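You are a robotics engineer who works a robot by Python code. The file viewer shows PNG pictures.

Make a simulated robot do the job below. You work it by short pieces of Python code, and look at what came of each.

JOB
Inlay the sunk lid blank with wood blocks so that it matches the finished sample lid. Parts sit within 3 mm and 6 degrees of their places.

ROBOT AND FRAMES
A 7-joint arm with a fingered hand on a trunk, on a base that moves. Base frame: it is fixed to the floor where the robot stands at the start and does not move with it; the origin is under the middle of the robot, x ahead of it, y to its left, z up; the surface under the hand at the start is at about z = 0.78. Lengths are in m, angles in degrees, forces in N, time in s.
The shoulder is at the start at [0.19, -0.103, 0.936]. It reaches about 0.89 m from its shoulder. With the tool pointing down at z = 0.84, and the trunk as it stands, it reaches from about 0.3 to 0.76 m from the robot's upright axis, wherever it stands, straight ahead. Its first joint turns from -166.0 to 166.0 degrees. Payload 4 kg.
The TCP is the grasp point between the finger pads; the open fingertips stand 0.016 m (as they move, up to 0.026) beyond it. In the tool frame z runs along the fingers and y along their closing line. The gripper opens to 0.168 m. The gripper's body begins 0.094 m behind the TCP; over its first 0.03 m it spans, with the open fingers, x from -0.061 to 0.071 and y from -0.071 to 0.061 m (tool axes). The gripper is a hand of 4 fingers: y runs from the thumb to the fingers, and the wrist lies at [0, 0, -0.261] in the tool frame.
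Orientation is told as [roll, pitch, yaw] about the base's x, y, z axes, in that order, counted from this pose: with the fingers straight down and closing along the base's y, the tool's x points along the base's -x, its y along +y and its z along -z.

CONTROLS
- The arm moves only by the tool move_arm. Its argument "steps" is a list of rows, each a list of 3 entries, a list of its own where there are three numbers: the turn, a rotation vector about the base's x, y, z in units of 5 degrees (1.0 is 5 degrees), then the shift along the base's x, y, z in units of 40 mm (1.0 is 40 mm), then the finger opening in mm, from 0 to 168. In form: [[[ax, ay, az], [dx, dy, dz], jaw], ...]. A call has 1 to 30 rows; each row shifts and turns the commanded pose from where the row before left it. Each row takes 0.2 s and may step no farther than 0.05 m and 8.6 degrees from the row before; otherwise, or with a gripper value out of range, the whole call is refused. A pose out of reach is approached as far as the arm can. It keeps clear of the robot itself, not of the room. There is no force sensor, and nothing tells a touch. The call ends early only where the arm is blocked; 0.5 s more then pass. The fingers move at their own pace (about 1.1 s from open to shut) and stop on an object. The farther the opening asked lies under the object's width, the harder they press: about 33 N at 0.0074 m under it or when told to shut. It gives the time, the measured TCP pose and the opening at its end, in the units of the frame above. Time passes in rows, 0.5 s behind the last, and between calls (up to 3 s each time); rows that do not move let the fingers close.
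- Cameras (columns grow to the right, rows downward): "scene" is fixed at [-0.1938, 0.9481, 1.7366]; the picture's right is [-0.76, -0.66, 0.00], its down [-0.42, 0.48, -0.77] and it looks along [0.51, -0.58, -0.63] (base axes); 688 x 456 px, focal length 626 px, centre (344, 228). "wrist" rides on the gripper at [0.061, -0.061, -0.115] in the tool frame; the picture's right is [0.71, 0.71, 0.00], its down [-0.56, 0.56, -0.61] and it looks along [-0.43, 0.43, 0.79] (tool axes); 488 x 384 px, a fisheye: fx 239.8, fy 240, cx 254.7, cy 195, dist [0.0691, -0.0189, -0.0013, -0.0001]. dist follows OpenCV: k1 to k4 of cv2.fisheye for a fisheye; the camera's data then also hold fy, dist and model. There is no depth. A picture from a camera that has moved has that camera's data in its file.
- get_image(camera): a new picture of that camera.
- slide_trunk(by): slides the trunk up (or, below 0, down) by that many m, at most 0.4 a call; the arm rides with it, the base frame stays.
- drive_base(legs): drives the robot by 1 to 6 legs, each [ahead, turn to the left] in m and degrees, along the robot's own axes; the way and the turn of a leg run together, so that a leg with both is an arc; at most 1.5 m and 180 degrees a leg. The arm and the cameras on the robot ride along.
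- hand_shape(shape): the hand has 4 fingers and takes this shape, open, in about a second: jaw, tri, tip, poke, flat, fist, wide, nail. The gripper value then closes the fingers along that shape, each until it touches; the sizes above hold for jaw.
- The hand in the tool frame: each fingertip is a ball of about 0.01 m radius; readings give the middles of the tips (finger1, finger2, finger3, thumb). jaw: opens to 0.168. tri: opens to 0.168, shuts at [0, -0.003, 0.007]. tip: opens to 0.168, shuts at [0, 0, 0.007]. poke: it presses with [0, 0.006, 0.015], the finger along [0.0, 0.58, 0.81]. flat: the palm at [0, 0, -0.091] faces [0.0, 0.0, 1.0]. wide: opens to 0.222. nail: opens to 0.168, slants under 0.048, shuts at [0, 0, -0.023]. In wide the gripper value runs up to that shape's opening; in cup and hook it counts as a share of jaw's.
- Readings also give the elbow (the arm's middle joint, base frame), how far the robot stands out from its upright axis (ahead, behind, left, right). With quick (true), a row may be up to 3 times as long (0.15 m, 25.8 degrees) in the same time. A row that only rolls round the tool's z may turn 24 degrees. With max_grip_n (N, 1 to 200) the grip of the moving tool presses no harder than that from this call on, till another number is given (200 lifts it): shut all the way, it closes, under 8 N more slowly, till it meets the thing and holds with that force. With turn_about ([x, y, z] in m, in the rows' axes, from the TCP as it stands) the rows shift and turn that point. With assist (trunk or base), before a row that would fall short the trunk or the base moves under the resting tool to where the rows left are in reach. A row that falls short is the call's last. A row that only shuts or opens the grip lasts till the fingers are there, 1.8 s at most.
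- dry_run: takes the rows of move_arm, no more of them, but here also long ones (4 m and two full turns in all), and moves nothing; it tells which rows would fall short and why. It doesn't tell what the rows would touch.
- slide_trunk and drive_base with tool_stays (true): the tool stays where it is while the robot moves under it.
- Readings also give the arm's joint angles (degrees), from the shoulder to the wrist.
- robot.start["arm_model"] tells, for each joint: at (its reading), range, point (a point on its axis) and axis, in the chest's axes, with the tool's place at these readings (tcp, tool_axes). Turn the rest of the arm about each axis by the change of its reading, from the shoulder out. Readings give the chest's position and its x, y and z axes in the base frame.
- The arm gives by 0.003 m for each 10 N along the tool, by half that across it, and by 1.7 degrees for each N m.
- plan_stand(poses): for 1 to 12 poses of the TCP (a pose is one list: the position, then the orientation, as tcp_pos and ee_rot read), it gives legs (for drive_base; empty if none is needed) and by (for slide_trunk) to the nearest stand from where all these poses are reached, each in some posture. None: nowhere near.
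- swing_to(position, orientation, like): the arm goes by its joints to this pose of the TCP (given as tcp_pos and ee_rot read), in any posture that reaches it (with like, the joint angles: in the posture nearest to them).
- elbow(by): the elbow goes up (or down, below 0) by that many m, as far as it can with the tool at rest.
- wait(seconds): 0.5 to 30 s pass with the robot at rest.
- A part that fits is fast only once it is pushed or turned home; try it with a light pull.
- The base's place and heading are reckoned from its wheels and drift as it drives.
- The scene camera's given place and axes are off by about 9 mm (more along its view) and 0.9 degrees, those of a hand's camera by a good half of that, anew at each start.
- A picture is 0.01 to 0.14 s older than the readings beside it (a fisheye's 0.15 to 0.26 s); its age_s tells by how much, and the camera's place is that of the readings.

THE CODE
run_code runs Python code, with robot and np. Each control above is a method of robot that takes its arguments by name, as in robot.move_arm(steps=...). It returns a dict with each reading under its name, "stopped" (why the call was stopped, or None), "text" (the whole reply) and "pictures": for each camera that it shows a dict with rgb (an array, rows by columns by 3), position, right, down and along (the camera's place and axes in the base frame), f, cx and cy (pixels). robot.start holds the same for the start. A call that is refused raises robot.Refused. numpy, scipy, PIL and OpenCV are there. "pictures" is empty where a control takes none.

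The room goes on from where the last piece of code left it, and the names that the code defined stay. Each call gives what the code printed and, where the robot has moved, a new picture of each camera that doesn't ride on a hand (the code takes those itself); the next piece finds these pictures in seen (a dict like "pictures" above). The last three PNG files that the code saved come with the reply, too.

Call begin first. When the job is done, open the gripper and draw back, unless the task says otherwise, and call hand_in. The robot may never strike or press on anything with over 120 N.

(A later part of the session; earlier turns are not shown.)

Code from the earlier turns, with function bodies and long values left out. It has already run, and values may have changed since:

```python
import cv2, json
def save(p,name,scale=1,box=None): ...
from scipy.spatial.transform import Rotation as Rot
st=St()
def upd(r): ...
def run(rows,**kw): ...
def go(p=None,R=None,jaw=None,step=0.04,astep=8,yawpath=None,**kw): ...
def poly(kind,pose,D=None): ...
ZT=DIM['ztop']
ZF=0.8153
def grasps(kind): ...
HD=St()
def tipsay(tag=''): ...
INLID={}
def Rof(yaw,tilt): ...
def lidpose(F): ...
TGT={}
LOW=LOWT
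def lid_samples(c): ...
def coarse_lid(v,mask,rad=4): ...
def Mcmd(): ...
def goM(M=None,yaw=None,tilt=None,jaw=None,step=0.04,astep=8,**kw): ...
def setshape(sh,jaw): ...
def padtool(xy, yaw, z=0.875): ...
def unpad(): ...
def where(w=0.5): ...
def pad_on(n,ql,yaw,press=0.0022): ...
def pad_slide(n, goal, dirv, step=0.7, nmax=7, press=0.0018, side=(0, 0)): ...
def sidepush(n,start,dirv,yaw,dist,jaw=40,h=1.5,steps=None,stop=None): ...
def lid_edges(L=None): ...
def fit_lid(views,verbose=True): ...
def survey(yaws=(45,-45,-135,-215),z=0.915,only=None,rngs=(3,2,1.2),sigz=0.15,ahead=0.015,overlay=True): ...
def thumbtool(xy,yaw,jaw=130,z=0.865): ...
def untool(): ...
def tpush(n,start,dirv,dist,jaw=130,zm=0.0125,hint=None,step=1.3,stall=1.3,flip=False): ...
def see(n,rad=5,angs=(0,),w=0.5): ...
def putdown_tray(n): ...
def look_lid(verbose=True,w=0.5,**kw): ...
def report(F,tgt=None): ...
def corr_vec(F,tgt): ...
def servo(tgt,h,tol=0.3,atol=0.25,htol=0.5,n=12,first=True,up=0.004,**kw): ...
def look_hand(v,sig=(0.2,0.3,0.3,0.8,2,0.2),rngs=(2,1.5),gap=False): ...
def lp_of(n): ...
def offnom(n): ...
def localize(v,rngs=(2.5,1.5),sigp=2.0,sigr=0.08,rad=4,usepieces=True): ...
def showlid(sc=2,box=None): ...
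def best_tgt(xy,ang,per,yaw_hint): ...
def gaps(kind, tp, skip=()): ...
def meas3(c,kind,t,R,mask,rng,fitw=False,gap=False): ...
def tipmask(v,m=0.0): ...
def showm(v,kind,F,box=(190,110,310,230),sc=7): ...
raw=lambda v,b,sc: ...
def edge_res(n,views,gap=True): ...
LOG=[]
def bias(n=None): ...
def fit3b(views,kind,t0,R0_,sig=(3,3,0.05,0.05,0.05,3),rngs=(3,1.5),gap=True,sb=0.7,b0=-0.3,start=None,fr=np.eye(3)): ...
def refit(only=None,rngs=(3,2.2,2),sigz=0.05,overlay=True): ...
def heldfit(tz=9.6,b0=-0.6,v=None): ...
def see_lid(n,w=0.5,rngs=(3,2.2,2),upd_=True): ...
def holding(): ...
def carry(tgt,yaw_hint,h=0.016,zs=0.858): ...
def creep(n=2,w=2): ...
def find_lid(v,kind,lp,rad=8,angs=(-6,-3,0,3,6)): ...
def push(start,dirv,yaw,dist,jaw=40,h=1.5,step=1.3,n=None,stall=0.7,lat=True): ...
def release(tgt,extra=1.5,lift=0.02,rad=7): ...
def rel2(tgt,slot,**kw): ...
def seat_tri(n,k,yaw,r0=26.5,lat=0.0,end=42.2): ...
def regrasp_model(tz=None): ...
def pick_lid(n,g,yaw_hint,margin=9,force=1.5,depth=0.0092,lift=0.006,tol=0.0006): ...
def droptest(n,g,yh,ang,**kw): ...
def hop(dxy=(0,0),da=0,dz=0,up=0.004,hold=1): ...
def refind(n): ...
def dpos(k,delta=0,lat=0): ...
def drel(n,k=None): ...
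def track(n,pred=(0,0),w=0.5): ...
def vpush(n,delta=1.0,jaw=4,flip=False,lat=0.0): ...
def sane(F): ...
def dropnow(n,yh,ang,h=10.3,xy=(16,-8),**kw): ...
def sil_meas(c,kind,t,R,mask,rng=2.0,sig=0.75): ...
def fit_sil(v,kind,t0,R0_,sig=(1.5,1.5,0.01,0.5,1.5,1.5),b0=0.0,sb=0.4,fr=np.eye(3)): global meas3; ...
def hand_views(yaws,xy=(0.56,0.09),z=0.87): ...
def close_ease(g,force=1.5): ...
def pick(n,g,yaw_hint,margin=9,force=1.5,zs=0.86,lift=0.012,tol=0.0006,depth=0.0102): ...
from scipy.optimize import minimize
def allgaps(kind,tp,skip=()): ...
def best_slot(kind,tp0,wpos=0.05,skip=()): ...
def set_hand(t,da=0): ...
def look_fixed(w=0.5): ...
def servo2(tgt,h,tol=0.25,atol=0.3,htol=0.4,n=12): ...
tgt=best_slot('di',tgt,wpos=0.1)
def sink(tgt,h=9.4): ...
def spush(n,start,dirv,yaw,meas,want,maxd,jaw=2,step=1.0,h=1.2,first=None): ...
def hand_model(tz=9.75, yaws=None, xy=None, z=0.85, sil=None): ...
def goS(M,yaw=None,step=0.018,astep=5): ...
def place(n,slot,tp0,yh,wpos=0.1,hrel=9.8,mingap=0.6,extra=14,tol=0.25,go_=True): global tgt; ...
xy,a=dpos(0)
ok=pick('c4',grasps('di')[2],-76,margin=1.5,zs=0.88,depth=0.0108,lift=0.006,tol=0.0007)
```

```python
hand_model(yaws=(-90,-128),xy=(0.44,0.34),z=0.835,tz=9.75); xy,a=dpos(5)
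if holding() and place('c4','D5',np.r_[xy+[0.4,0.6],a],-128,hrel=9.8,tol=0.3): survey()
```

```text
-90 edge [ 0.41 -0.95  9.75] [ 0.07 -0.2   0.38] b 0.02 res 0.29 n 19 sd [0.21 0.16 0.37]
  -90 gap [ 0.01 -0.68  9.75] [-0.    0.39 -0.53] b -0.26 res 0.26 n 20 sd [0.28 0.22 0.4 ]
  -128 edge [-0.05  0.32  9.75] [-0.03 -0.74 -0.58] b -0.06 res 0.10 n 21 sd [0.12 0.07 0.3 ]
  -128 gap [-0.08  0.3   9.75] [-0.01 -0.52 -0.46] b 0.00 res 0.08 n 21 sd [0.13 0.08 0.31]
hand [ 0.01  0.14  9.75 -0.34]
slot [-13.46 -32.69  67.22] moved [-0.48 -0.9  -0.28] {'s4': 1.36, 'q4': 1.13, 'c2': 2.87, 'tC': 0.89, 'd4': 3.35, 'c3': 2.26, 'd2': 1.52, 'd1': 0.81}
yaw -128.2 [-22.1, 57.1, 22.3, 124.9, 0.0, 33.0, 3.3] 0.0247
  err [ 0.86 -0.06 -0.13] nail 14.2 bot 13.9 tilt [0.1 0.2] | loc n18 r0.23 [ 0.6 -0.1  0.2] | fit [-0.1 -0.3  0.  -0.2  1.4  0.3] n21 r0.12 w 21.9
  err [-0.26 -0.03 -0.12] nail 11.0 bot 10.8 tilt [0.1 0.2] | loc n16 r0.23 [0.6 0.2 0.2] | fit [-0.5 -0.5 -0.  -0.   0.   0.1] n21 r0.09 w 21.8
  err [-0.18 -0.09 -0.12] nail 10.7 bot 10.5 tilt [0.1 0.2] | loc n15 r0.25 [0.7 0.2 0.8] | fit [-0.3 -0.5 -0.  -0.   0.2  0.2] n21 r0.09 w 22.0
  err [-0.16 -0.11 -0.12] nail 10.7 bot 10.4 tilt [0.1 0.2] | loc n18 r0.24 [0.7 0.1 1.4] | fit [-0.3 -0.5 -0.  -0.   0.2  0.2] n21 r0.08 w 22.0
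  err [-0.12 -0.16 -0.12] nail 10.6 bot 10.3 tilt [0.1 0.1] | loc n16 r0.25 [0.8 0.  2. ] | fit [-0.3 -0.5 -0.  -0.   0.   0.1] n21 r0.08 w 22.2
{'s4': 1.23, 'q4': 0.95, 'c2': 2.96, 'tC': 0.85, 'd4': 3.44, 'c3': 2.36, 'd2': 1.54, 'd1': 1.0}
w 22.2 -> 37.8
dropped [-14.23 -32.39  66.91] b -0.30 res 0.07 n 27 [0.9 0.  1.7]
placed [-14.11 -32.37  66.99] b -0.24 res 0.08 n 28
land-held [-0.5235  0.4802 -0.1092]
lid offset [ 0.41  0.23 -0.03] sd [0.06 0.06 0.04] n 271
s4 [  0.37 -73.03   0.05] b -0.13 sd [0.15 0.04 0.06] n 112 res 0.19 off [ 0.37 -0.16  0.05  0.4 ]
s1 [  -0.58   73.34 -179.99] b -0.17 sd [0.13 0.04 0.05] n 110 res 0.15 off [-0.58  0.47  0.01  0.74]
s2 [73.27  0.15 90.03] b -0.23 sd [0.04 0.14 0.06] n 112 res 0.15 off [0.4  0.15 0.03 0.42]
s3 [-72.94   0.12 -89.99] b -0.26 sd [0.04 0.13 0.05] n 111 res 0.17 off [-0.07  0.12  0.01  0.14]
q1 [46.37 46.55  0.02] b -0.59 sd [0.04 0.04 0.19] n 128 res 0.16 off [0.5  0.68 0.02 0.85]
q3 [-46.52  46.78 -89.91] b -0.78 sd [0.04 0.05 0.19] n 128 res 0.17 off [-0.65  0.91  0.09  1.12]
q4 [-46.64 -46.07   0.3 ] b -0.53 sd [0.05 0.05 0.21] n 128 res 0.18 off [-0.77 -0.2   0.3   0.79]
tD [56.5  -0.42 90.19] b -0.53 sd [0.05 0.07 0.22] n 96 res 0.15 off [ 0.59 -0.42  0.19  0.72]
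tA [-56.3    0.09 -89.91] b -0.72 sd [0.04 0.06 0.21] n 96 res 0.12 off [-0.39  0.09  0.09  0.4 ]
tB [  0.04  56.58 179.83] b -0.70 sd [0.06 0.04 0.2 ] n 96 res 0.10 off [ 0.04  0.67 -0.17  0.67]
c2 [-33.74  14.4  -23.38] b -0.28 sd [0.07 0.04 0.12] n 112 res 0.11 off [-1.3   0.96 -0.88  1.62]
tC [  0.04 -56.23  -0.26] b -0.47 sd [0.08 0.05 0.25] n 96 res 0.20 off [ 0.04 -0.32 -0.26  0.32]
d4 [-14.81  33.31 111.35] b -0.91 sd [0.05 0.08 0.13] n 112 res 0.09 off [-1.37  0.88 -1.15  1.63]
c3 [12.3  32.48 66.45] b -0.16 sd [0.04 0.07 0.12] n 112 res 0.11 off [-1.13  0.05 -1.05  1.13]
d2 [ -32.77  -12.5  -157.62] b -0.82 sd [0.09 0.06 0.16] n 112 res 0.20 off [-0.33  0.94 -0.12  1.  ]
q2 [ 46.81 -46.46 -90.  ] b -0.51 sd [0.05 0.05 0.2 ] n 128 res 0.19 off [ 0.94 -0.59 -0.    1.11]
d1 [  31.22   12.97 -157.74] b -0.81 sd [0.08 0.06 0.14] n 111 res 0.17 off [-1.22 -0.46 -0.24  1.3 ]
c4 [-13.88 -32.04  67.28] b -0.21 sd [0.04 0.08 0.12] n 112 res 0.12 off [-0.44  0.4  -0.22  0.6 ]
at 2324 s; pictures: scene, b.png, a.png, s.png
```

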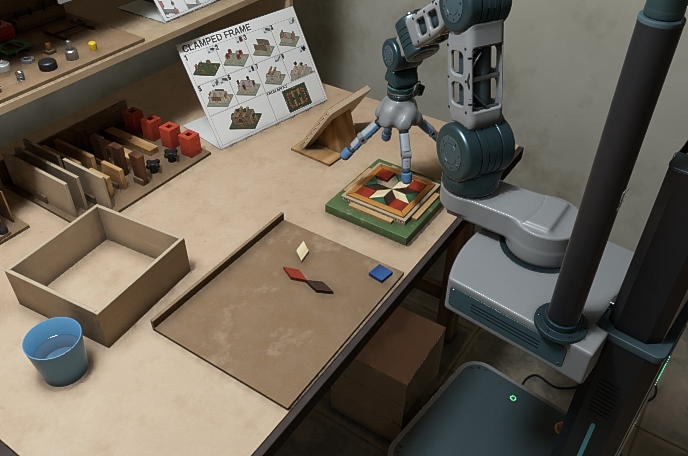

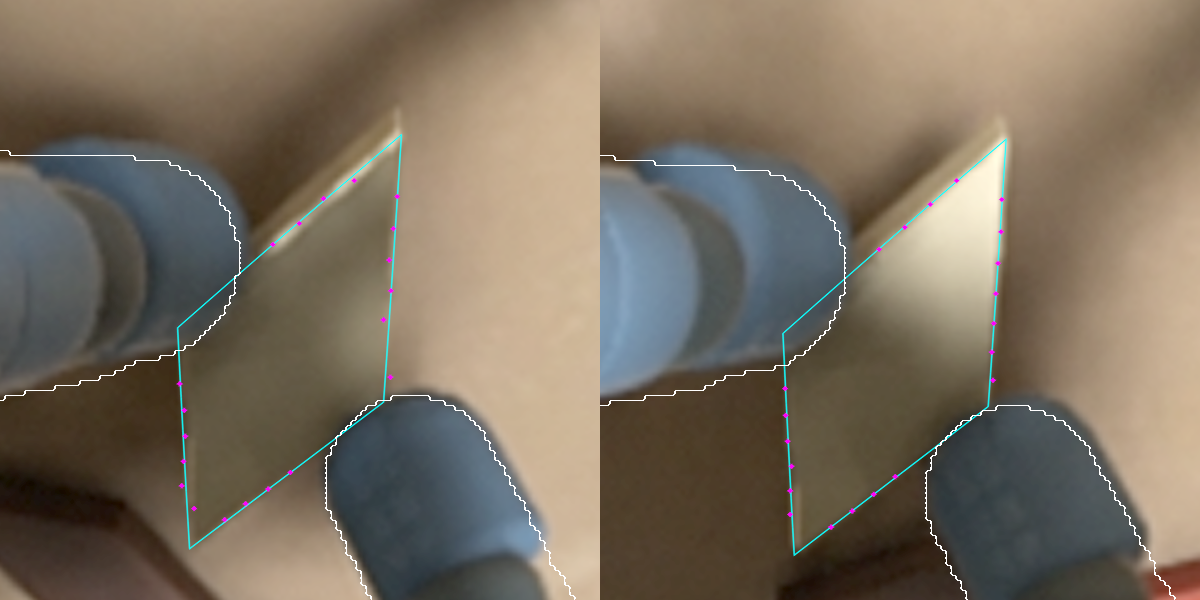

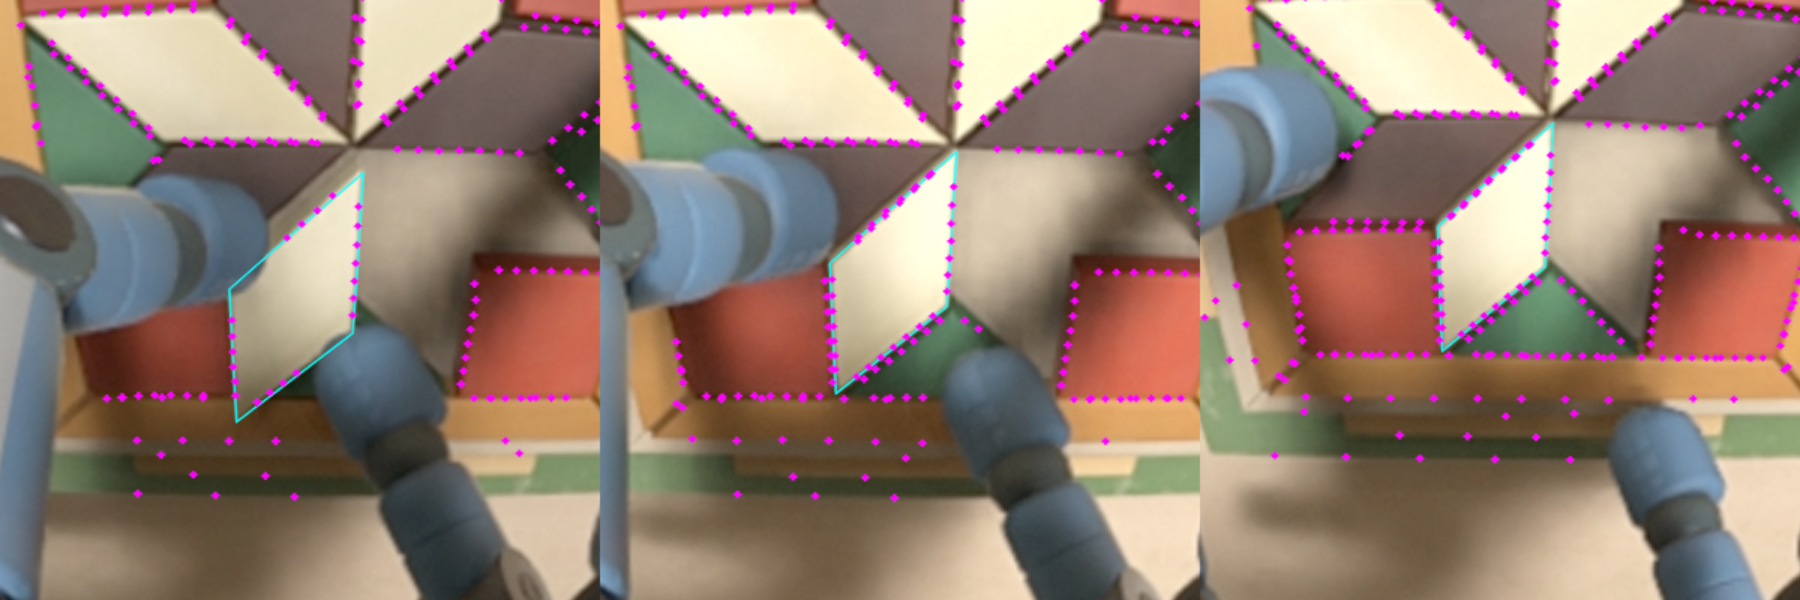

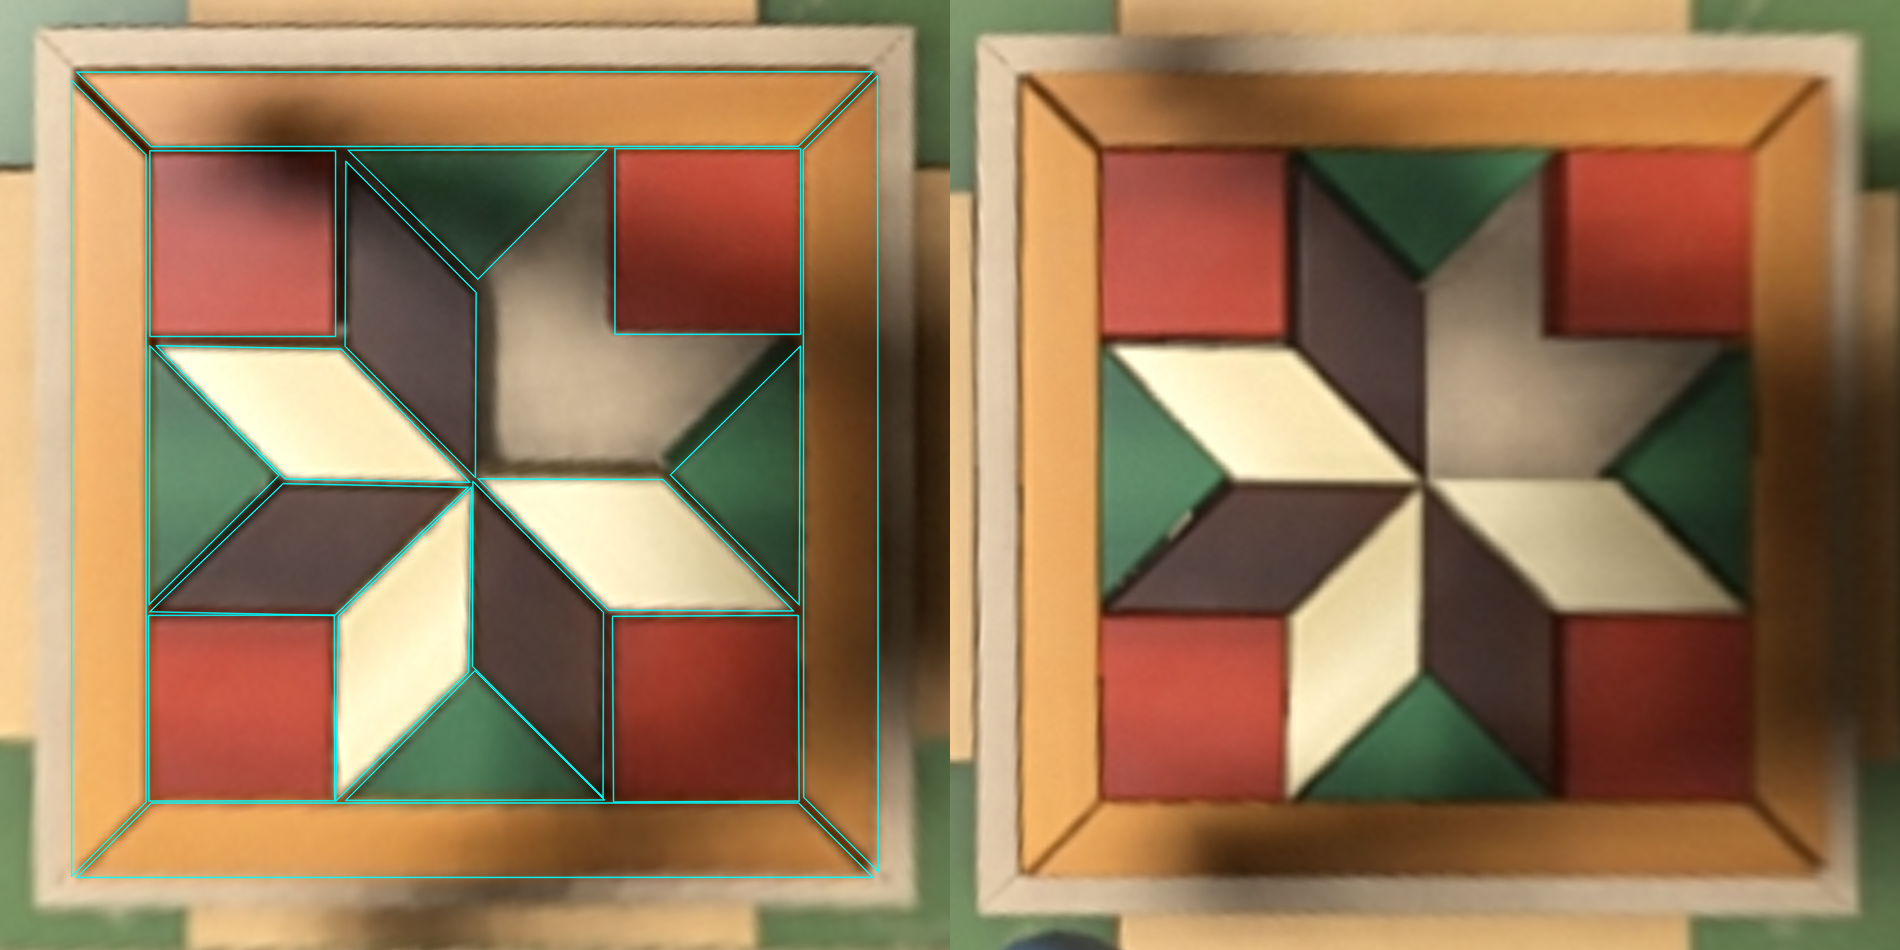

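```python
go(jaw=0,max_grip_n=3)
spush('d1',(19,-13),(0.45,1),-83.4,(0,1),9,7.0,first=3,jaw=0)
spush('c4',(13,-20),(-1,-0.3),6.7,(-1,0),9,6.0,first=3,jaw=0)
survey()
```

```text
s 0.0 M [ 0.2 -0.3] h 1.4 piece [ 1.07  0.55 -0.33] n 23 res 0.56
  s 3.0 M [0.7 2.7] h 1.4 piece [ 2.53  1.96 -1.38] n 19 res 0.20
  s 4.0 M [1.  4.1] h 1.4 piece [ 0.42  1.13 -1.52] n 20 res 0.11
  s 5.0 M [1.9 4.7] h 1.3 piece [ 0.64  1.38 -1.13] n 20 res 0.12
  s 6.0 M [2.2 5.7] h 1.2 piece [ 1.07  1.85 -0.61] n 20 res 0.05
  s 7.0 M [2.3 6. ] h 1.2 piece [ 1.12  1.92 -0.58] n 20 res 0.07
final [  32.37   15.04 -157.67] [-0.07  1.61 -0.17  1.61]
  s 0.0 M [-0.   0.8] h 1.5 piece [0.01 0.13 0.01] n 27 res 0.10
  s 3.0 M [-3.  -0.2] h 1.6 piece [0.14 0.17 0.04] n 21 res 0.08
  s 4.0 M [-3.7 -0.7] h 1.4 piece [ 0.18  0.09 -0.02] n 21 res 0.08
  s 5.0 M [-4.5 -1.2] h 1.3 piece [ 0.14 -0.02  0.08] n 21 res 0.11
  s 6.0 M [-5.8 -0.9] h 1.3 piece [-0.37  0.11  0.55] n 21 res 0.08
final [-14.9  -32.09  68.64] [-1.46  0.34  1.14  1.5 ]
lid offset [0.47 0.61 0.01] sd [0.06 0.06 0.04] n 268
s4 [  0.47 -73.06   0.06] b -0.13 sd [0.15 0.04 0.06] n 112 res 0.17 off [ 0.47 -0.19  0.06  0.51]
s1 [  -0.53   73.35 -179.97] b -0.15 sd [0.13 0.04 0.05] n 110 res 0.14 off [-0.53  0.48  0.03  0.71]
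s2 [73.28  0.14 90.02] b -0.23 sd [0.04 0.13 0.06] n 112 res 0.16 off [0.41 0.14 0.02 0.44]
s3 [-72.96   0.08 -89.96] b -0.24 sd [0.04 0.14 0.06] n 112 res 0.17 off [-0.09  0.08  0.04  0.12]
q1 [46.41 46.76 -0.07] b -0.65 sd [0.05 0.04 0.18] n 128 res 0.15 off [ 0.54  0.89 -0.07  1.04]
q3 [-46.51  46.72 -89.98] b -0.78 sd [0.04 0.04 0.19] n 128 res 0.12 off [-0.64  0.85  0.02  1.07]
q4 [-46.72 -46.18   0.41] b -0.53 sd [0.06 0.05 0.22] n 128 res 0.25 off [-0.85 -0.31  0.41  0.91]
tD [56.52 -0.55 90.09] b -0.56 sd [0.05 0.07 0.22] n 96 res 0.15 off [ 0.61 -0.55  0.09  0.82]
tA [-56.27   0.03 -89.78] b -0.72 sd [0.04 0.06 0.21] n 96 res 0.14 off [-0.36  0.03  0.22  0.36]
tB [ -0.37  56.56 180.  ] b -0.73 sd [0.06 0.04 0.19] n 96 res 0.11 off [-0.37  0.65 -0.    0.75]
c2 [-33.63  14.35 -23.34] b -0.25 sd [0.07 0.04 0.12] n 112 res 0.12 off [-1.19  0.92 -0.84  1.51]
tC [  0.31 -56.29  -0.53] b -0.51 sd [0.09 0.05 0.25] n 96 res 0.16 off [ 0.31 -0.37 -0.53  0.49]
d4 [-14.78  33.17 111.45] b -0.94 sd [0.05 0.08 0.13] n 112 res 0.10 off [-1.35  0.73 -1.05  1.53]
c3 [12.12 32.66 66.6 ] b -0.19 sd [0.04 0.07 0.12] n 112 res 0.10 off [-1.32  0.22 -0.9   1.34]
d2 [ -33.06  -12.54 -157.  ] b -0.93 sd [0.08 0.06 0.15] n 112 res 0.17 off [-0.63  0.9   0.5   1.1 ]
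q2 [ 46.84 -46.5  -89.92] b -0.48 sd [0.05 0.05 0.21] n 128 res 0.23 off [ 0.97 -0.63  0.08  1.15]
d1 [  32.18   14.9  -157.2 ] b -0.89 sd [0.08 0.06 0.15] n 112 res 0.16 off [-0.26  1.46  0.3   1.48]
c4 [-14.63 -32.13  68.54] b -0.22 sd [0.04 0.07 0.12] n 112 res 0.11 off [-1.19  0.31  1.04  1.23]
at 2371 s; pictures: scene, a.png, s.png
```

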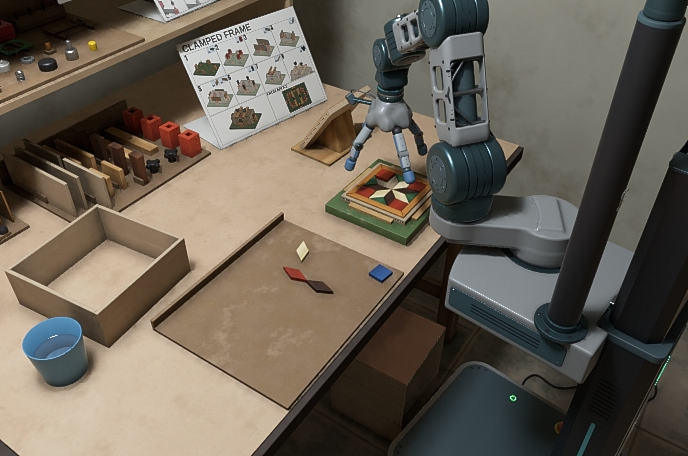

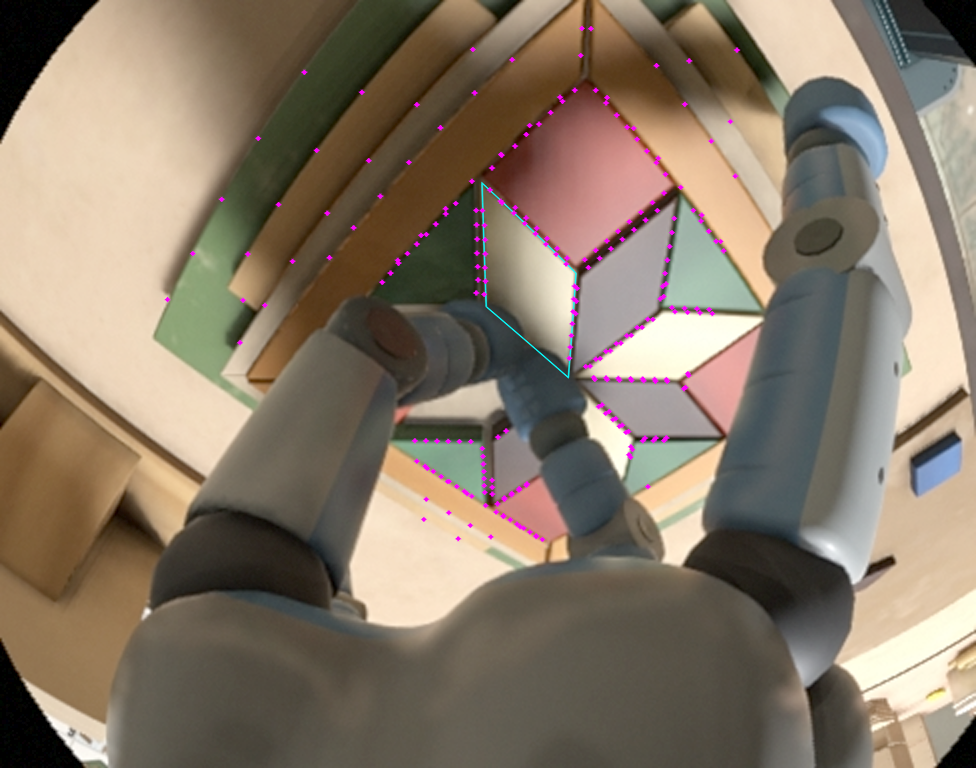

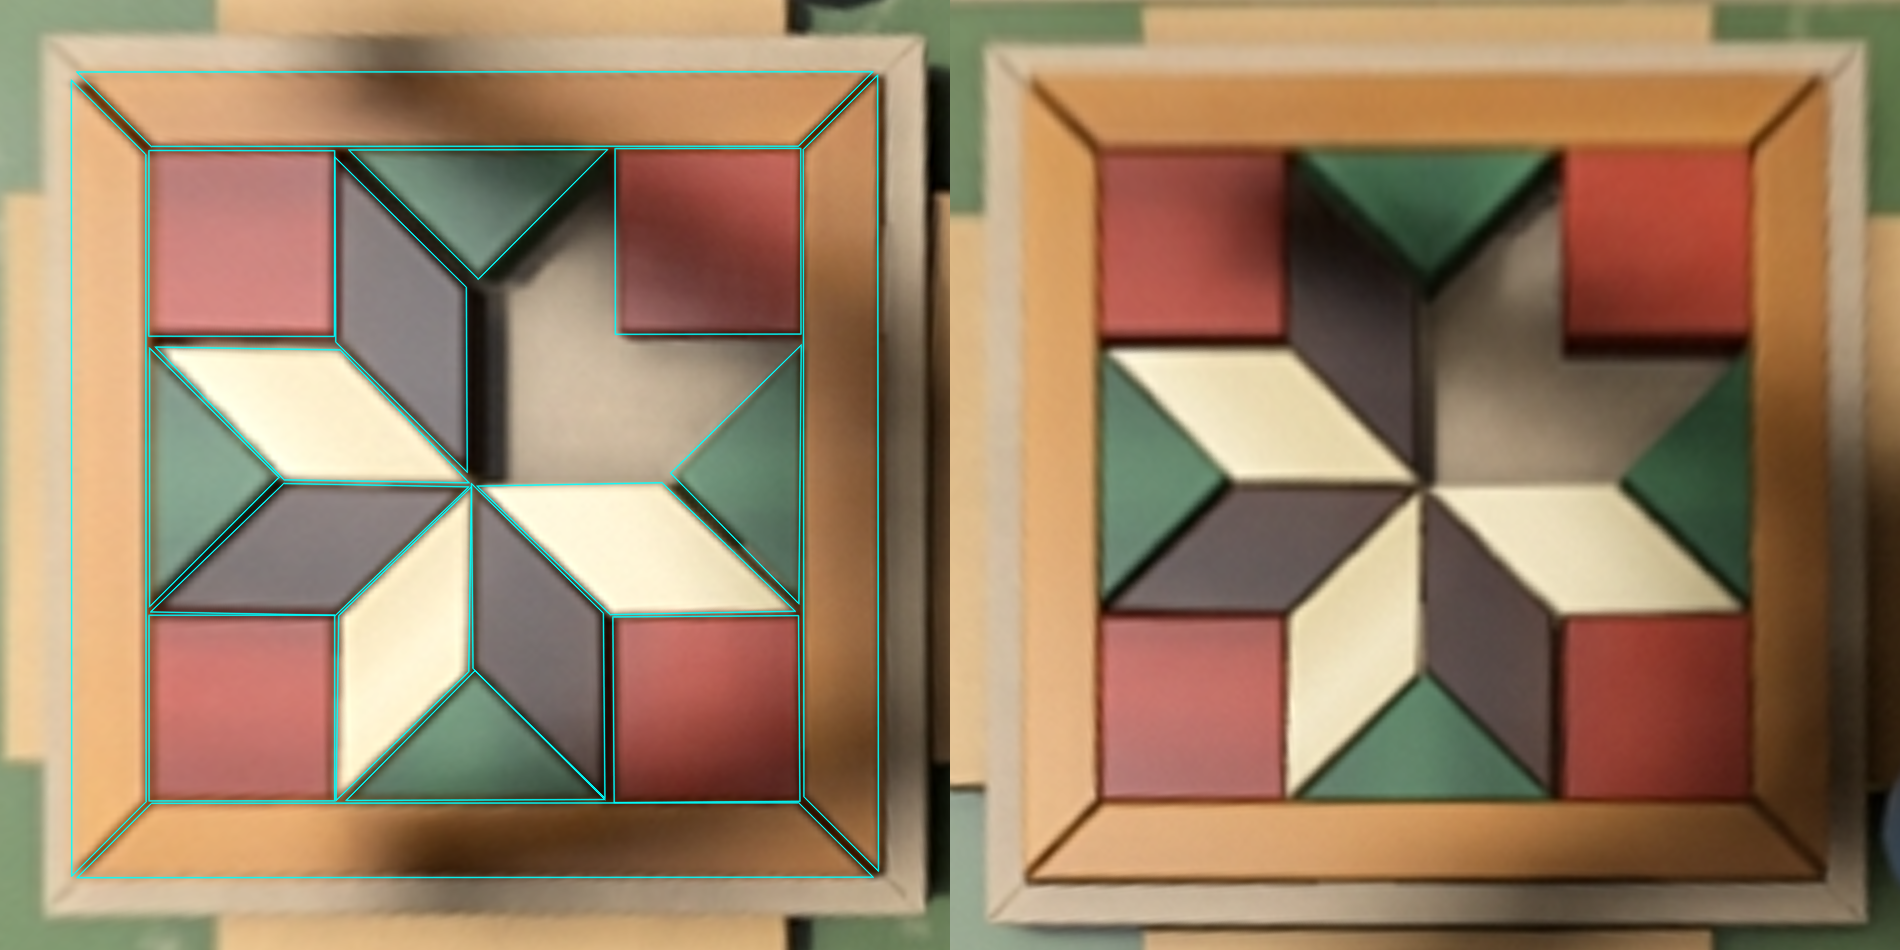

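```python
for n in INLID: print(n,TGT.get(n),np.round(lp_of(n),2),np.round(offnom(n),2))
for k in (6,7):
    xy,a=dpos(k); print(k,np.round(xy,2),a,gaps('di',np.r_[xy,a]))
    best_slot('di',np.r_[xy,a],wpos=0.1)
save(showlid(),'a.png')
```

```text
s4 S0 [  0.47 -73.06   0.06] [ 0.47 -0.19  0.06  0.51]
s1 S2 [  -0.53   73.35 -179.97] [-0.53  0.48  0.03  0.71]
s2 S1 [73.28  0.14 90.02] [0.41 0.14 0.02 0.44]
s3 S3 [-72.96   0.08 -89.96] [-0.09  0.08  0.04  0.12]
q1 Q0 [46.41 46.76 -0.07] [ 0.54  0.89 -0.07  1.04]
q3 Q1 [-46.51  46.72 -89.98] [-0.64  0.85  0.02  1.07]
q4 Q2 [-46.72 -46.18   0.41] [-0.85 -0.31  0.41  0.91]
tD T1 [56.52 -0.55 90.09] [ 0.61 -0.55  0.09  0.82]
tA T3 [-56.27   0.03 -89.78] [-0.36  0.03  0.22  0.36]
tB T2 [ -0.37  56.56 180.  ] [-0.37  0.65 -0.    0.75]
c2 D3 [-33.63  14.35 -23.34] [-1.19  0.92 -0.84  1.51]
tC T0 [  0.31 -56.29  -0.53] [ 0.31 -0.37 -0.53  0.49]
d4 D2 [-14.78  33.17 111.45] [-1.35  0.73 -1.05  1.53]
c3 D1 [12.12 32.66 66.6 ] [-1.32  0.22 -0.9   1.34]
d2 D4 [ -33.06  -12.54 -157.  ] [-0.63  0.9   0.5   1.1 ]
q2 Q3 [ 46.84 -46.5  -89.92] [ 0.97 -0.63  0.08  1.15]
d1 D0 [  32.18   14.9  -157.2 ] [-0.26  1.46  0.3   1.48]
c4 D5 [-14.63 -32.13  68.54] [-1.19  0.31  1.04  1.23]
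6 [ 13.49 -32.39] 292.5 {'s4': 1.62, 'c2': 2.65, 'tC': 0.83, 'd4': 2.72, 'c3': 2.8, 'd2': 2.57, 'q2': 1.67, 'd1': 2.45, 'c4': 1.86}
slot [ 13.65 -31.65 292.57] moved [0.16 0.74 0.07] {'s4': 2.38, 'c2': 2.77, 'tC': 1.46, 'd4': 2.83, 'c3': 2.37, 'd2': 2.15, 'q2': 1.51, 'd1': 1.73, 'c4': 2.03}
7 [ 32.49 -13.39] 337.5 {'s2': 1.78, 'tD': 0.77, 'c2': 1.48, 'd4': 3.22, 'c3': 2.79, 'd2': 2.57, 'q2': 1.44, 'd1': 1.95, 'c4': 3.03}
slot [ 31.73 -13.58 337.64] moved [-0.76 -0.2   0.14] {'s2': 2.51, 'tD': 1.43, 'c2': 1.4, 'd4': 2.43, 'c3': 2.44, 'd2': 2.2, 'q2': 1.28, 'd1': 2.23, 'c4': 2.23}
at 2371 s; pictures: a.png
```

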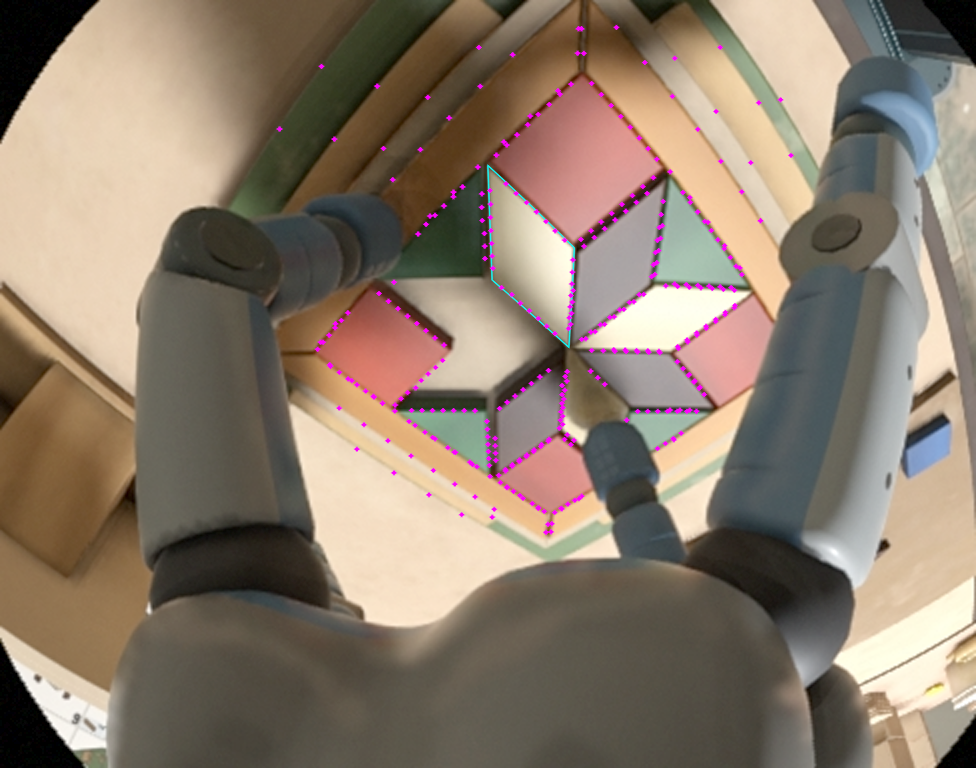

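```python
def pgap(kA,tA,kB,tB):
    A=poly(kA,np.r_[np.array(tA[:2])/1000,tA[2]]); B=poly(kB,np.r_[np.array(tB[:2])/1000,tB[2]]); best=-9
    for P,Q in ((A,B),(B,A)):
        for i in range(len(P)):
            e=P[(i+1)%len(P)]-P[i]; nn=np.array([e[1],-e[0]])/np.linalg.norm(e); best=max(best,((Q-P[i])@nn).min())
    return best*1000
def joint(shift={}):
    L={m:(INLID[m][0],lp_of(m)+np.array(shift.get(m,(0,0,0)))) for m in ['tC','tD','q2','d1','c4','s4','s2','c2','d4','c3','d2']}
    p6=np.r_[dpos(6)[0],292.5]; p7=np.r_[dpos(7)[0],337.5]
    def G(x):
        a=p6+x[:3]; b=p7+x[3:]
        g6={m:pgap('di',a,*L[m]) for m in L}; g7={m:pgap('di',b,*L[m]) for m in L}; g6['D7']=pgap('di',a,'di',b)
        return g6,g7
    def f(x):
        g6,g7=G(x); return np.log(sum(np.exp(-4*g) for g in list(g6.values())+list(g7.values())))/4+0.05*(x@x)
    s=minimize(f,np.zeros(6),method='Powell'); g6,g7=G(s.x)
    print(np.round(p6+s.x[:3],2),np.round(p7+s.x[3:],2)); print({k:round(v,2) for k,v in g6.items() if v<2.2}); print({k:round(v,2) for k,v in g7.items() if v<2.2})
joint()
joint({'tC':(-1,0,0),'tD':(0,1.3,0)})
for m in ['tC','tD']:
    print(m,{k:round(pgap(INLID[m][0],lp_of(m),INLID[k][0],lp_of(k)),2) for k in INLID if k!=m and pgap(INLID[m][0],lp_of(m),INLID[k][0],lp_of(k))<4})
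```

```text
[ 13.4  -32.37 292.5 ] [ 32.43 -13.31 337.5 ]
{'tC': np.float64(0.78), 'q2': np.float64(1.76), 'c4': np.float64(1.77), 's4': np.float64(1.64), 'D7': np.float64(0.77)}
{'tD': np.float64(0.76), 'q2': np.float64(1.52), 'd1': np.float64(1.87), 's2': np.float64(1.84), 'c2': np.float64(1.5)}
[ 13.27 -32.42 292.5 ] [ 32.64 -13.03 337.5 ]
{'tC': np.float64(1.36), 'q2': np.float64(1.89), 'c4': np.float64(1.64), 's4': np.float64(1.59), 'D7': np.float64(1.25)}
{'tD': np.float64(1.33), 'q2': np.float64(1.79), 'd1': np.float64(1.6), 's2': np.float64(1.62), 'c2': np.float64(1.84)}
tC {'s4': np.float64(0.44), 'q4': np.float64(2.37), 'q2': np.float64(2.19), 'c4': np.float64(1.58)}
tD {'s2': np.float64(0.66), 'q1': np.float64(2.83), 'q2': np.float64(1.49), 'd1': np.float64(2.85)}
at 2371 s; pictures: none, as the robot has not moved
```

```python
print(ZF,LOW,ZT,[np.round(poly(k,np.zeros(3))*1000,1) for k in ('tr','di')] if True else '')
```

```text
0.8153 0.0126 0.7956550641355912 [array([[-25.9,  -8.6],
       [ 25.9,  -8.6],
       [  0. ,  17.3]]), array([[-34.2,   0. ],
       [  0. , -14.2],
       [ 34.2,   0. ],
       [  0. ,  14.2]])]
at 2371 s; pictures: none, as the robot has not moved
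```

```python
spush('tC',(17.8,-29),(-1,0),6.7,(-1,0),9,4.7,jaw=2)
spush('tD',(29,-17.8),(0,1),-83.4,(0,1),9,5.3,jaw=2)
survey()
joint()
```

```text
s 0.0 M [ 0.9 -0.6] h 1.4 piece [-0.05 -0.01 -0.1 ] n 18 res 0.19
  s 1.0 M [-0.4 -0.2] h 1.3 piece [ 0.64  0.26 -0.15] n 17 res 0.12
  s 2.0 M [-1.2 -0.7] h 1.3 piece [ 0.87  0.26 -0.01] n 17 res 0.10
  s 3.0 M [-2.5 -0.5] h 1.2 piece [ 0.95  0.27 -0.27] n 17 res 0.14
  s 4.0 M [-3.9 -0.1] h 1.1 piece [0.5  0.2  0.24] n 17 res 0.17
  s 4.7 M [-3.8 -0.2] h 1.1 piece [0.51 0.23 0.14] n 17 res 0.18
final [ -0.12 -56.67   0.01] [-0.12 -0.76  0.01  0.76]
  s 0.0 M [ 0.4 -0.6] h 2.0 piece [-0.04  0.   -0.17] n 16 res 0.02
  s 1.0 M [-0.1  0.3] h 1.9 piece [-0.01 -0.04 -0.12] n 16 res 0.03
  s 2.0 M [0.2 1.9] h 1.9 piece [-0.05 -0.11  0.  ] n 14 res 0.03
  s 3.0 M [-0.3  2.7] h 1.8 piece [-0.07 -0.11 -0.05] n 14 res 0.02
  s 4.0 M [0.6 3.4] h 1.7 piece [-0.11 -0.12 -0.17] n 14 res 0.02
  s 5.0 M [0.1 4.2] h 1.6 piece [-0.11 -0.04 -0.24] n 14 res 0.03
  s 5.3 M [0.1 4.2] h 1.6 piece [-0.1  -0.02 -0.22] n 14 res 0.03
final [56.56 -0.31 89.94] [ 0.65 -0.31 -0.06  0.72]
lid offset [ 0.48  0.63 -0.03] sd [0.06 0.06 0.04] n 271
s4 [  0.39 -73.04   0.07] b -0.11 sd [0.15 0.04 0.06] n 112 res 0.20 off [ 0.39 -0.17  0.07  0.42]
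s1 [  -0.51   73.33 -179.98] b -0.18 sd [0.13 0.04 0.05] n 110 res 0.16 off [-0.51  0.46  0.02  0.69]
s2 [73.32  0.13 90.03] b -0.21 sd [0.04 0.14 0.06] n 112 res 0.16 off [0.45 0.13 0.03 0.47]
s3 [-72.98   0.12 -89.97] b -0.25 sd [0.04 0.14 0.05] n 112 res 0.17 off [-0.11  0.12  0.03  0.16]
q1 [46.45 46.75 -0.01] b -0.69 sd [0.05 0.04 0.19] n 128 res 0.16 off [ 0.58  0.88 -0.01  1.05]
q3 [-46.52  46.75 -89.94] b -0.77 sd [0.04 0.05 0.19] n 128 res 0.16 off [-0.65  0.88  0.06  1.1 ]
q4 [-46.69 -46.18   0.34] b -0.59 sd [0.05 0.05 0.22] n 128 res 0.25 off [-0.82 -0.31  0.34  0.88]
tD [56.56 -0.46 90.02] b -0.55 sd [0.05 0.07 0.22] n 96 res 0.13 off [ 0.65 -0.46  0.02  0.8 ]
tA [-56.34   0.02 -89.94] b -0.71 sd [0.04 0.06 0.21] n 96 res 0.15 off [-0.43  0.02  0.06  0.43]
tB [ -0.4   56.56 179.88] b -0.75 sd [0.06 0.04 0.19] n 96 res 0.11 off [-0.4   0.65 -0.12  0.76]
c2 [-33.73  14.4  -23.48] b -0.23 sd [0.07 0.04 0.12] n 112 res 0.13 off [-1.29  0.97 -0.98  1.62]
tC [  0.32 -56.3   -0.43] b -0.56 sd [0.08 0.05 0.25] n 95 res 0.17 off [ 0.32 -0.39 -0.43  0.51]
d4 [-14.82  33.22 111.43] b -0.97 sd [0.05 0.08 0.13] n 112 res 0.08 off [-1.38  0.78 -1.07  1.59]
c3 [12.12 32.67 66.58] b -0.18 sd [0.04 0.07 0.12] n 112 res 0.10 off [-1.32  0.23 -0.92  1.34]
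d2 [ -33.16  -12.55 -157.13] b -0.97 sd [0.09 0.07 0.16] n 112 res 0.16 off [-0.73  0.89  0.37  1.15]
q2 [ 46.86 -46.46 -90.04] b -0.50 sd [0.05 0.05 0.21] n 128 res 0.21 off [ 0.99 -0.59 -0.04  1.15]
d1 [  32.22   14.97 -157.25] b -0.94 sd [0.08 0.06 0.14] n 112 res 0.17 off [-0.22  1.54  0.25  1.55]
c4 [-14.68 -32.2   68.65] b -0.23 sd [0.04 0.08 0.12] n 112 res 0.10 off [-1.24  0.24  1.15  1.26]
[ 13.41 -32.35 292.5 ] [ 32.46 -13.26 337.5 ]
{'tC': np.float64(0.82), 'q2': np.float64(1.79), 'c4': np.float64(1.81), 's4': np.float64(1.64), 'D7': np.float64(0.81)}
{'tD': np.float64(0.81), 'q2': np.float64(1.54), 'd1': np.float64(1.93), 's2': np.float64(1.85), 'c2': np.float64(1.67)}
at 2418 s; pictures: scene, a.png, s.png
```

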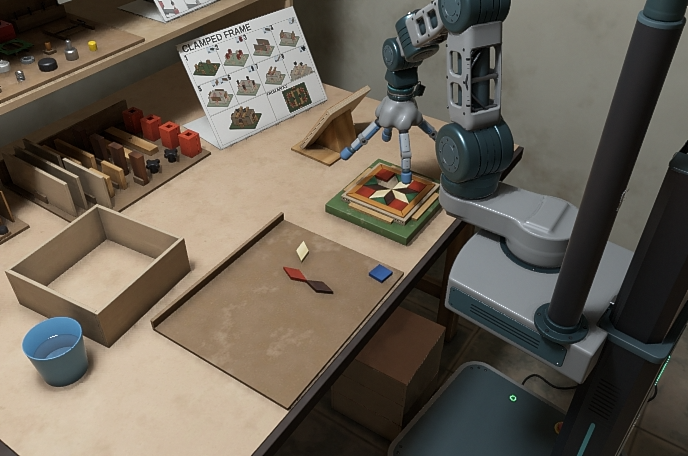

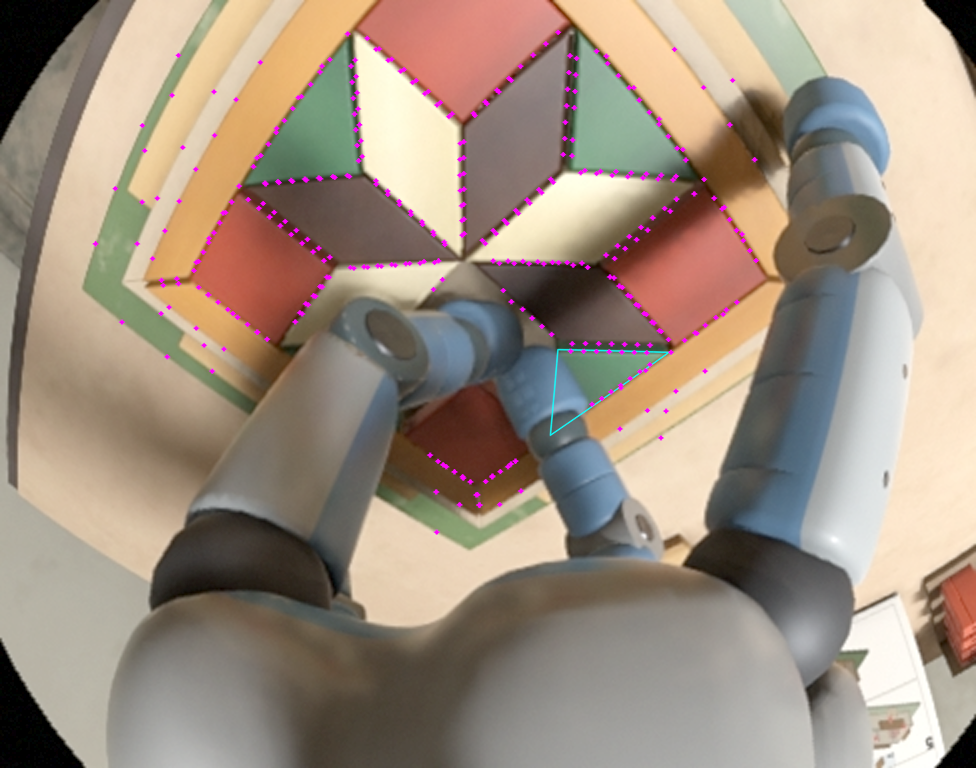

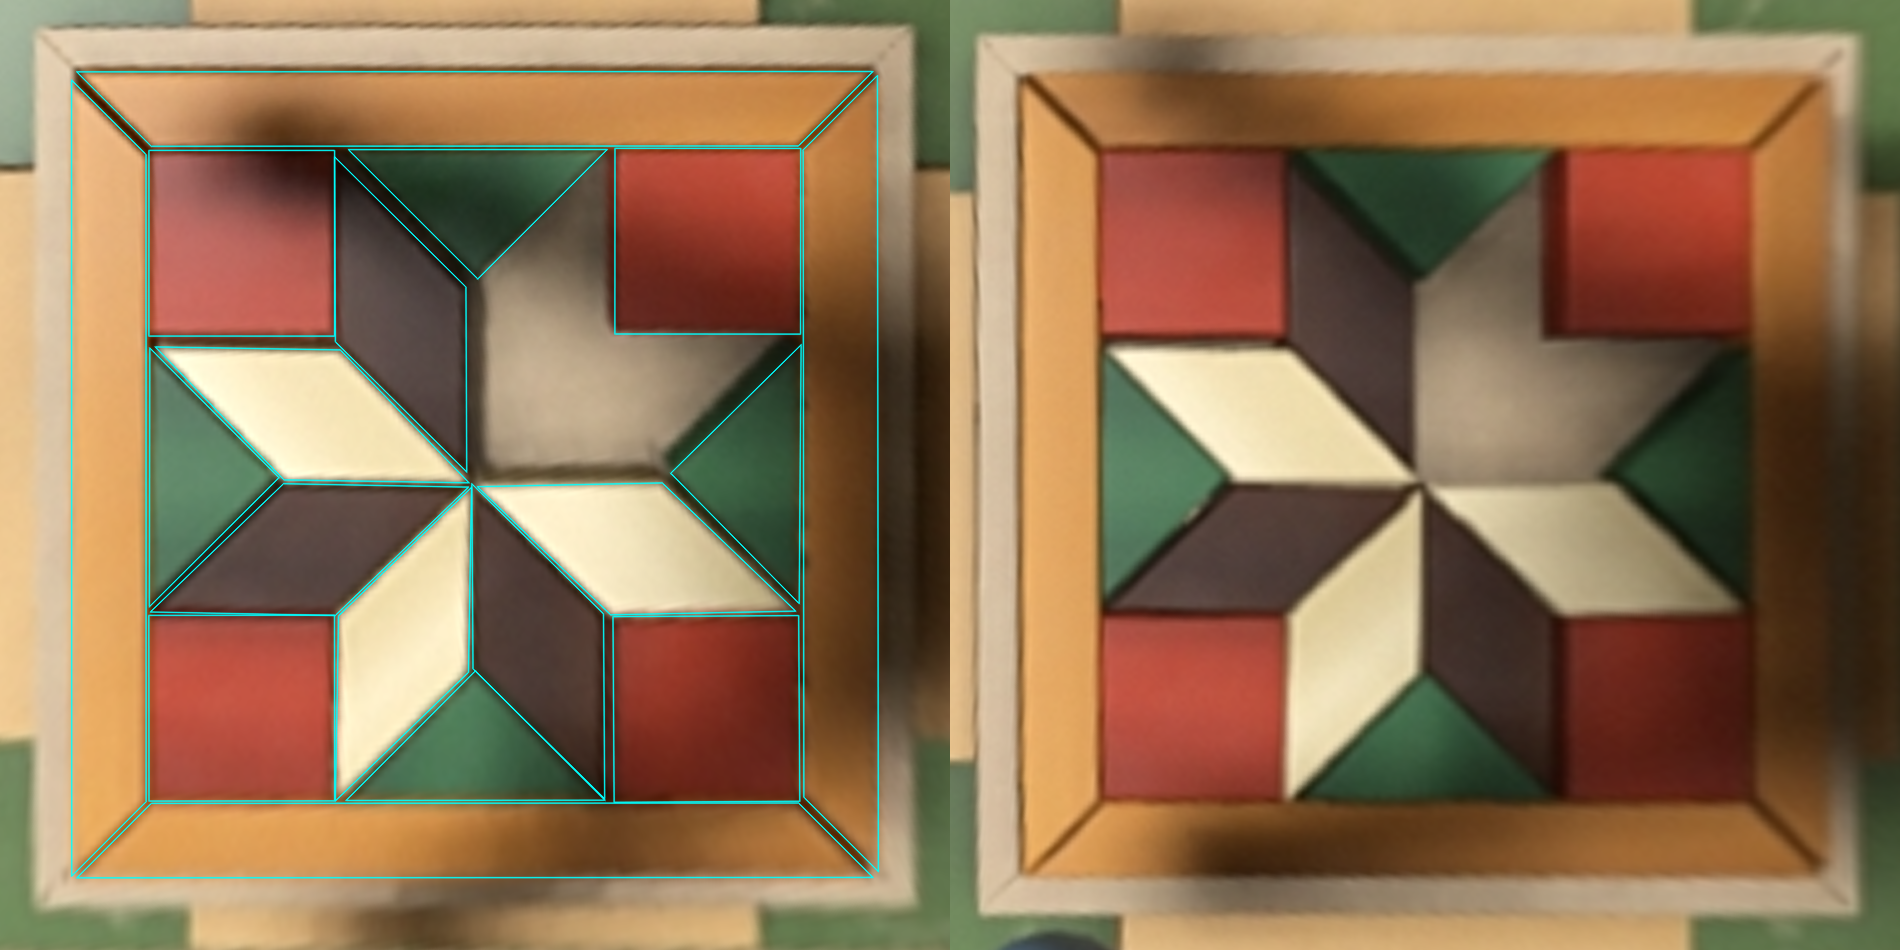

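```python
spush('tC',(17.8,-29),(-1,0),6.7,(-1,0),9,6.2,jaw=2,first=3.2)
spush('tD',(29,-17.8),(0,1),-83.4,(0,1),9,7.0,jaw=2,first=4.0)
survey(overlay=True)
joint()
```

```text
s 0.0 M [ 1.  -0.1] h 1.6 piece [0.18 0.06 0.33] n 17 res 0.17
  s 3.2 M [-2.8 -0.3] h 1.5 piece [ 1.06  0.37 -0.04] n 17 res 0.13
  s 4.2 M [-4.2  0. ] h 1.5 piece [1.1  0.38 0.04] n 17 res 0.16
  s 5.2 M [-5.  -0.6] h 1.5 piece [ 1.08  0.41 -0.1 ] n 16 res 0.13
  s 6.2 M [-6.4 -0.2] h 1.4 piece [0.7  0.45 0.31] n 16 res 0.18
final [ -0.44 -56.7    0.18] [-0.44 -0.78  0.18  0.9 ]
  s 0.0 M [0.  0.2] h 1.6 piece [-0.01 -0.19 -0.23] n 16 res 0.03
  s 4.0 M [0.1 4.3] h 1.0 piece [-0.19 -0.08 -0.36] n 14 res 0.04
  s 5.0 M [-0.3  5.2] h 1.0 piece [-0.12  0.06 -0.14] n 13 res 0.03
  s 6.0 M [-0.1  6.8] h 1.1 piece [-0.18  1.52 -0.36] n 13 res 0.04
  s 7.0 M [-0.1  6.7] h 1.0 piece [-0.15  1.6  -0.33] n 13 res 0.03
final [56.53  1.44 90.06] [0.61 1.44 0.06 1.57]
lid offset [ 0.54  0.61 -0.01] sd [0.06 0.06 0.04] n 257
s4 [  0.33 -73.11   0.11] b -0.13 sd [0.14 0.04 0.06] n 112 res 0.21 off [ 0.33 -0.24  0.11  0.41]
s1 [  -0.58   73.38 -179.99] b -0.15 sd [0.13 0.04 0.05] n 110 res 0.16 off [-0.58  0.51  0.01  0.77]
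s2 [73.23  0.16 90.03] b -0.21 sd [0.04 0.14 0.06] n 112 res 0.21 off [0.36 0.16 0.03 0.39]
s3 [-73.03   0.17 -89.96] b -0.22 sd [0.04 0.13 0.05] n 112 res 0.14 off [-0.16  0.17  0.04  0.24]
q1 [46.37 46.75 -0.07] b -0.67 sd [0.05 0.04 0.19] n 128 res 0.18 off [ 0.5   0.88 -0.07  1.01]
q3 [-46.55  46.74 -89.91] b -0.80 sd [0.04 0.05 0.19] n 128 res 0.17 off [-0.68  0.87  0.09  1.11]
q4 [-46.73 -46.22   0.33] b -0.54 sd [0.06 0.05 0.21] n 128 res 0.27 off [-0.86 -0.35  0.33  0.93]
tD [56.42  1.48 90.06] b -0.49 sd [0.05 0.08 0.22] n 96 res 0.13 off [0.5  1.48 0.06 1.56]
tA [-56.33   0.08 -89.93] b -0.72 sd [0.04 0.06 0.21] n 96 res 0.15 off [-0.42  0.08  0.07  0.43]
tB [ -0.46  56.58 179.86] b -0.76 sd [0.06 0.04 0.19] n 96 res 0.09 off [-0.46  0.67 -0.14  0.81]
c2 [-33.79  14.43 -23.45] b -0.23 sd [0.07 0.04 0.12] n 112 res 0.10 off [-1.36  1.   -0.95  1.68]
tC [  0.15 -56.36  -0.49] b -0.51 sd [0.09 0.05 0.24] n 96 res 0.17 off [ 0.15 -0.45 -0.49  0.47]
d4 [-14.89  33.27 111.32] b -0.98 sd [0.05 0.08 0.14] n 112 res 0.10 off [-1.45  0.83 -1.18  1.68]
c3 [12.06 32.73 66.57] b -0.16 sd [0.04 0.07 0.12] n 112 res 0.12 off [-1.38  0.29 -0.93  1.41]
d2 [ -33.11  -12.45 -157.01] b -0.98 sd [0.08 0.07 0.16] n 112 res 0.17 off [-0.67  0.98  0.49  1.19]
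q2 [ 46.78 -46.48 -89.98] b -0.48 sd [0.05 0.05 0.2 ] n 128 res 0.21 off [ 0.91 -0.61  0.02  1.1 ]
d1 [  32.01   14.93 -157.09] b -0.92 sd [0.08 0.06 0.15] n 112 res 0.21 off [-0.43  1.49  0.41  1.55]
c4 [-14.66 -32.04  68.61] b -0.22 sd [0.04 0.08 0.12] n 112 res 0.09 off [-1.22  0.39  1.11  1.28]
[ 13.46 -32.15 292.5 ] [ 32.83 -12.86 337.5 ]
{'tC': np.float64(1.15), 'q2': np.float64(1.67), 'd1': np.float64(2.19), 'c4': np.float64(1.85), 's4': np.float64(1.89), 'D7': np.float64(1.17)}
{'tD': np.float64(1.52), 'q2': np.float64(1.97), 'd1': np.float64(1.41), 's2': np.float64(1.39)}
at 2462 s; pictures: scene, a.png, s.png
```

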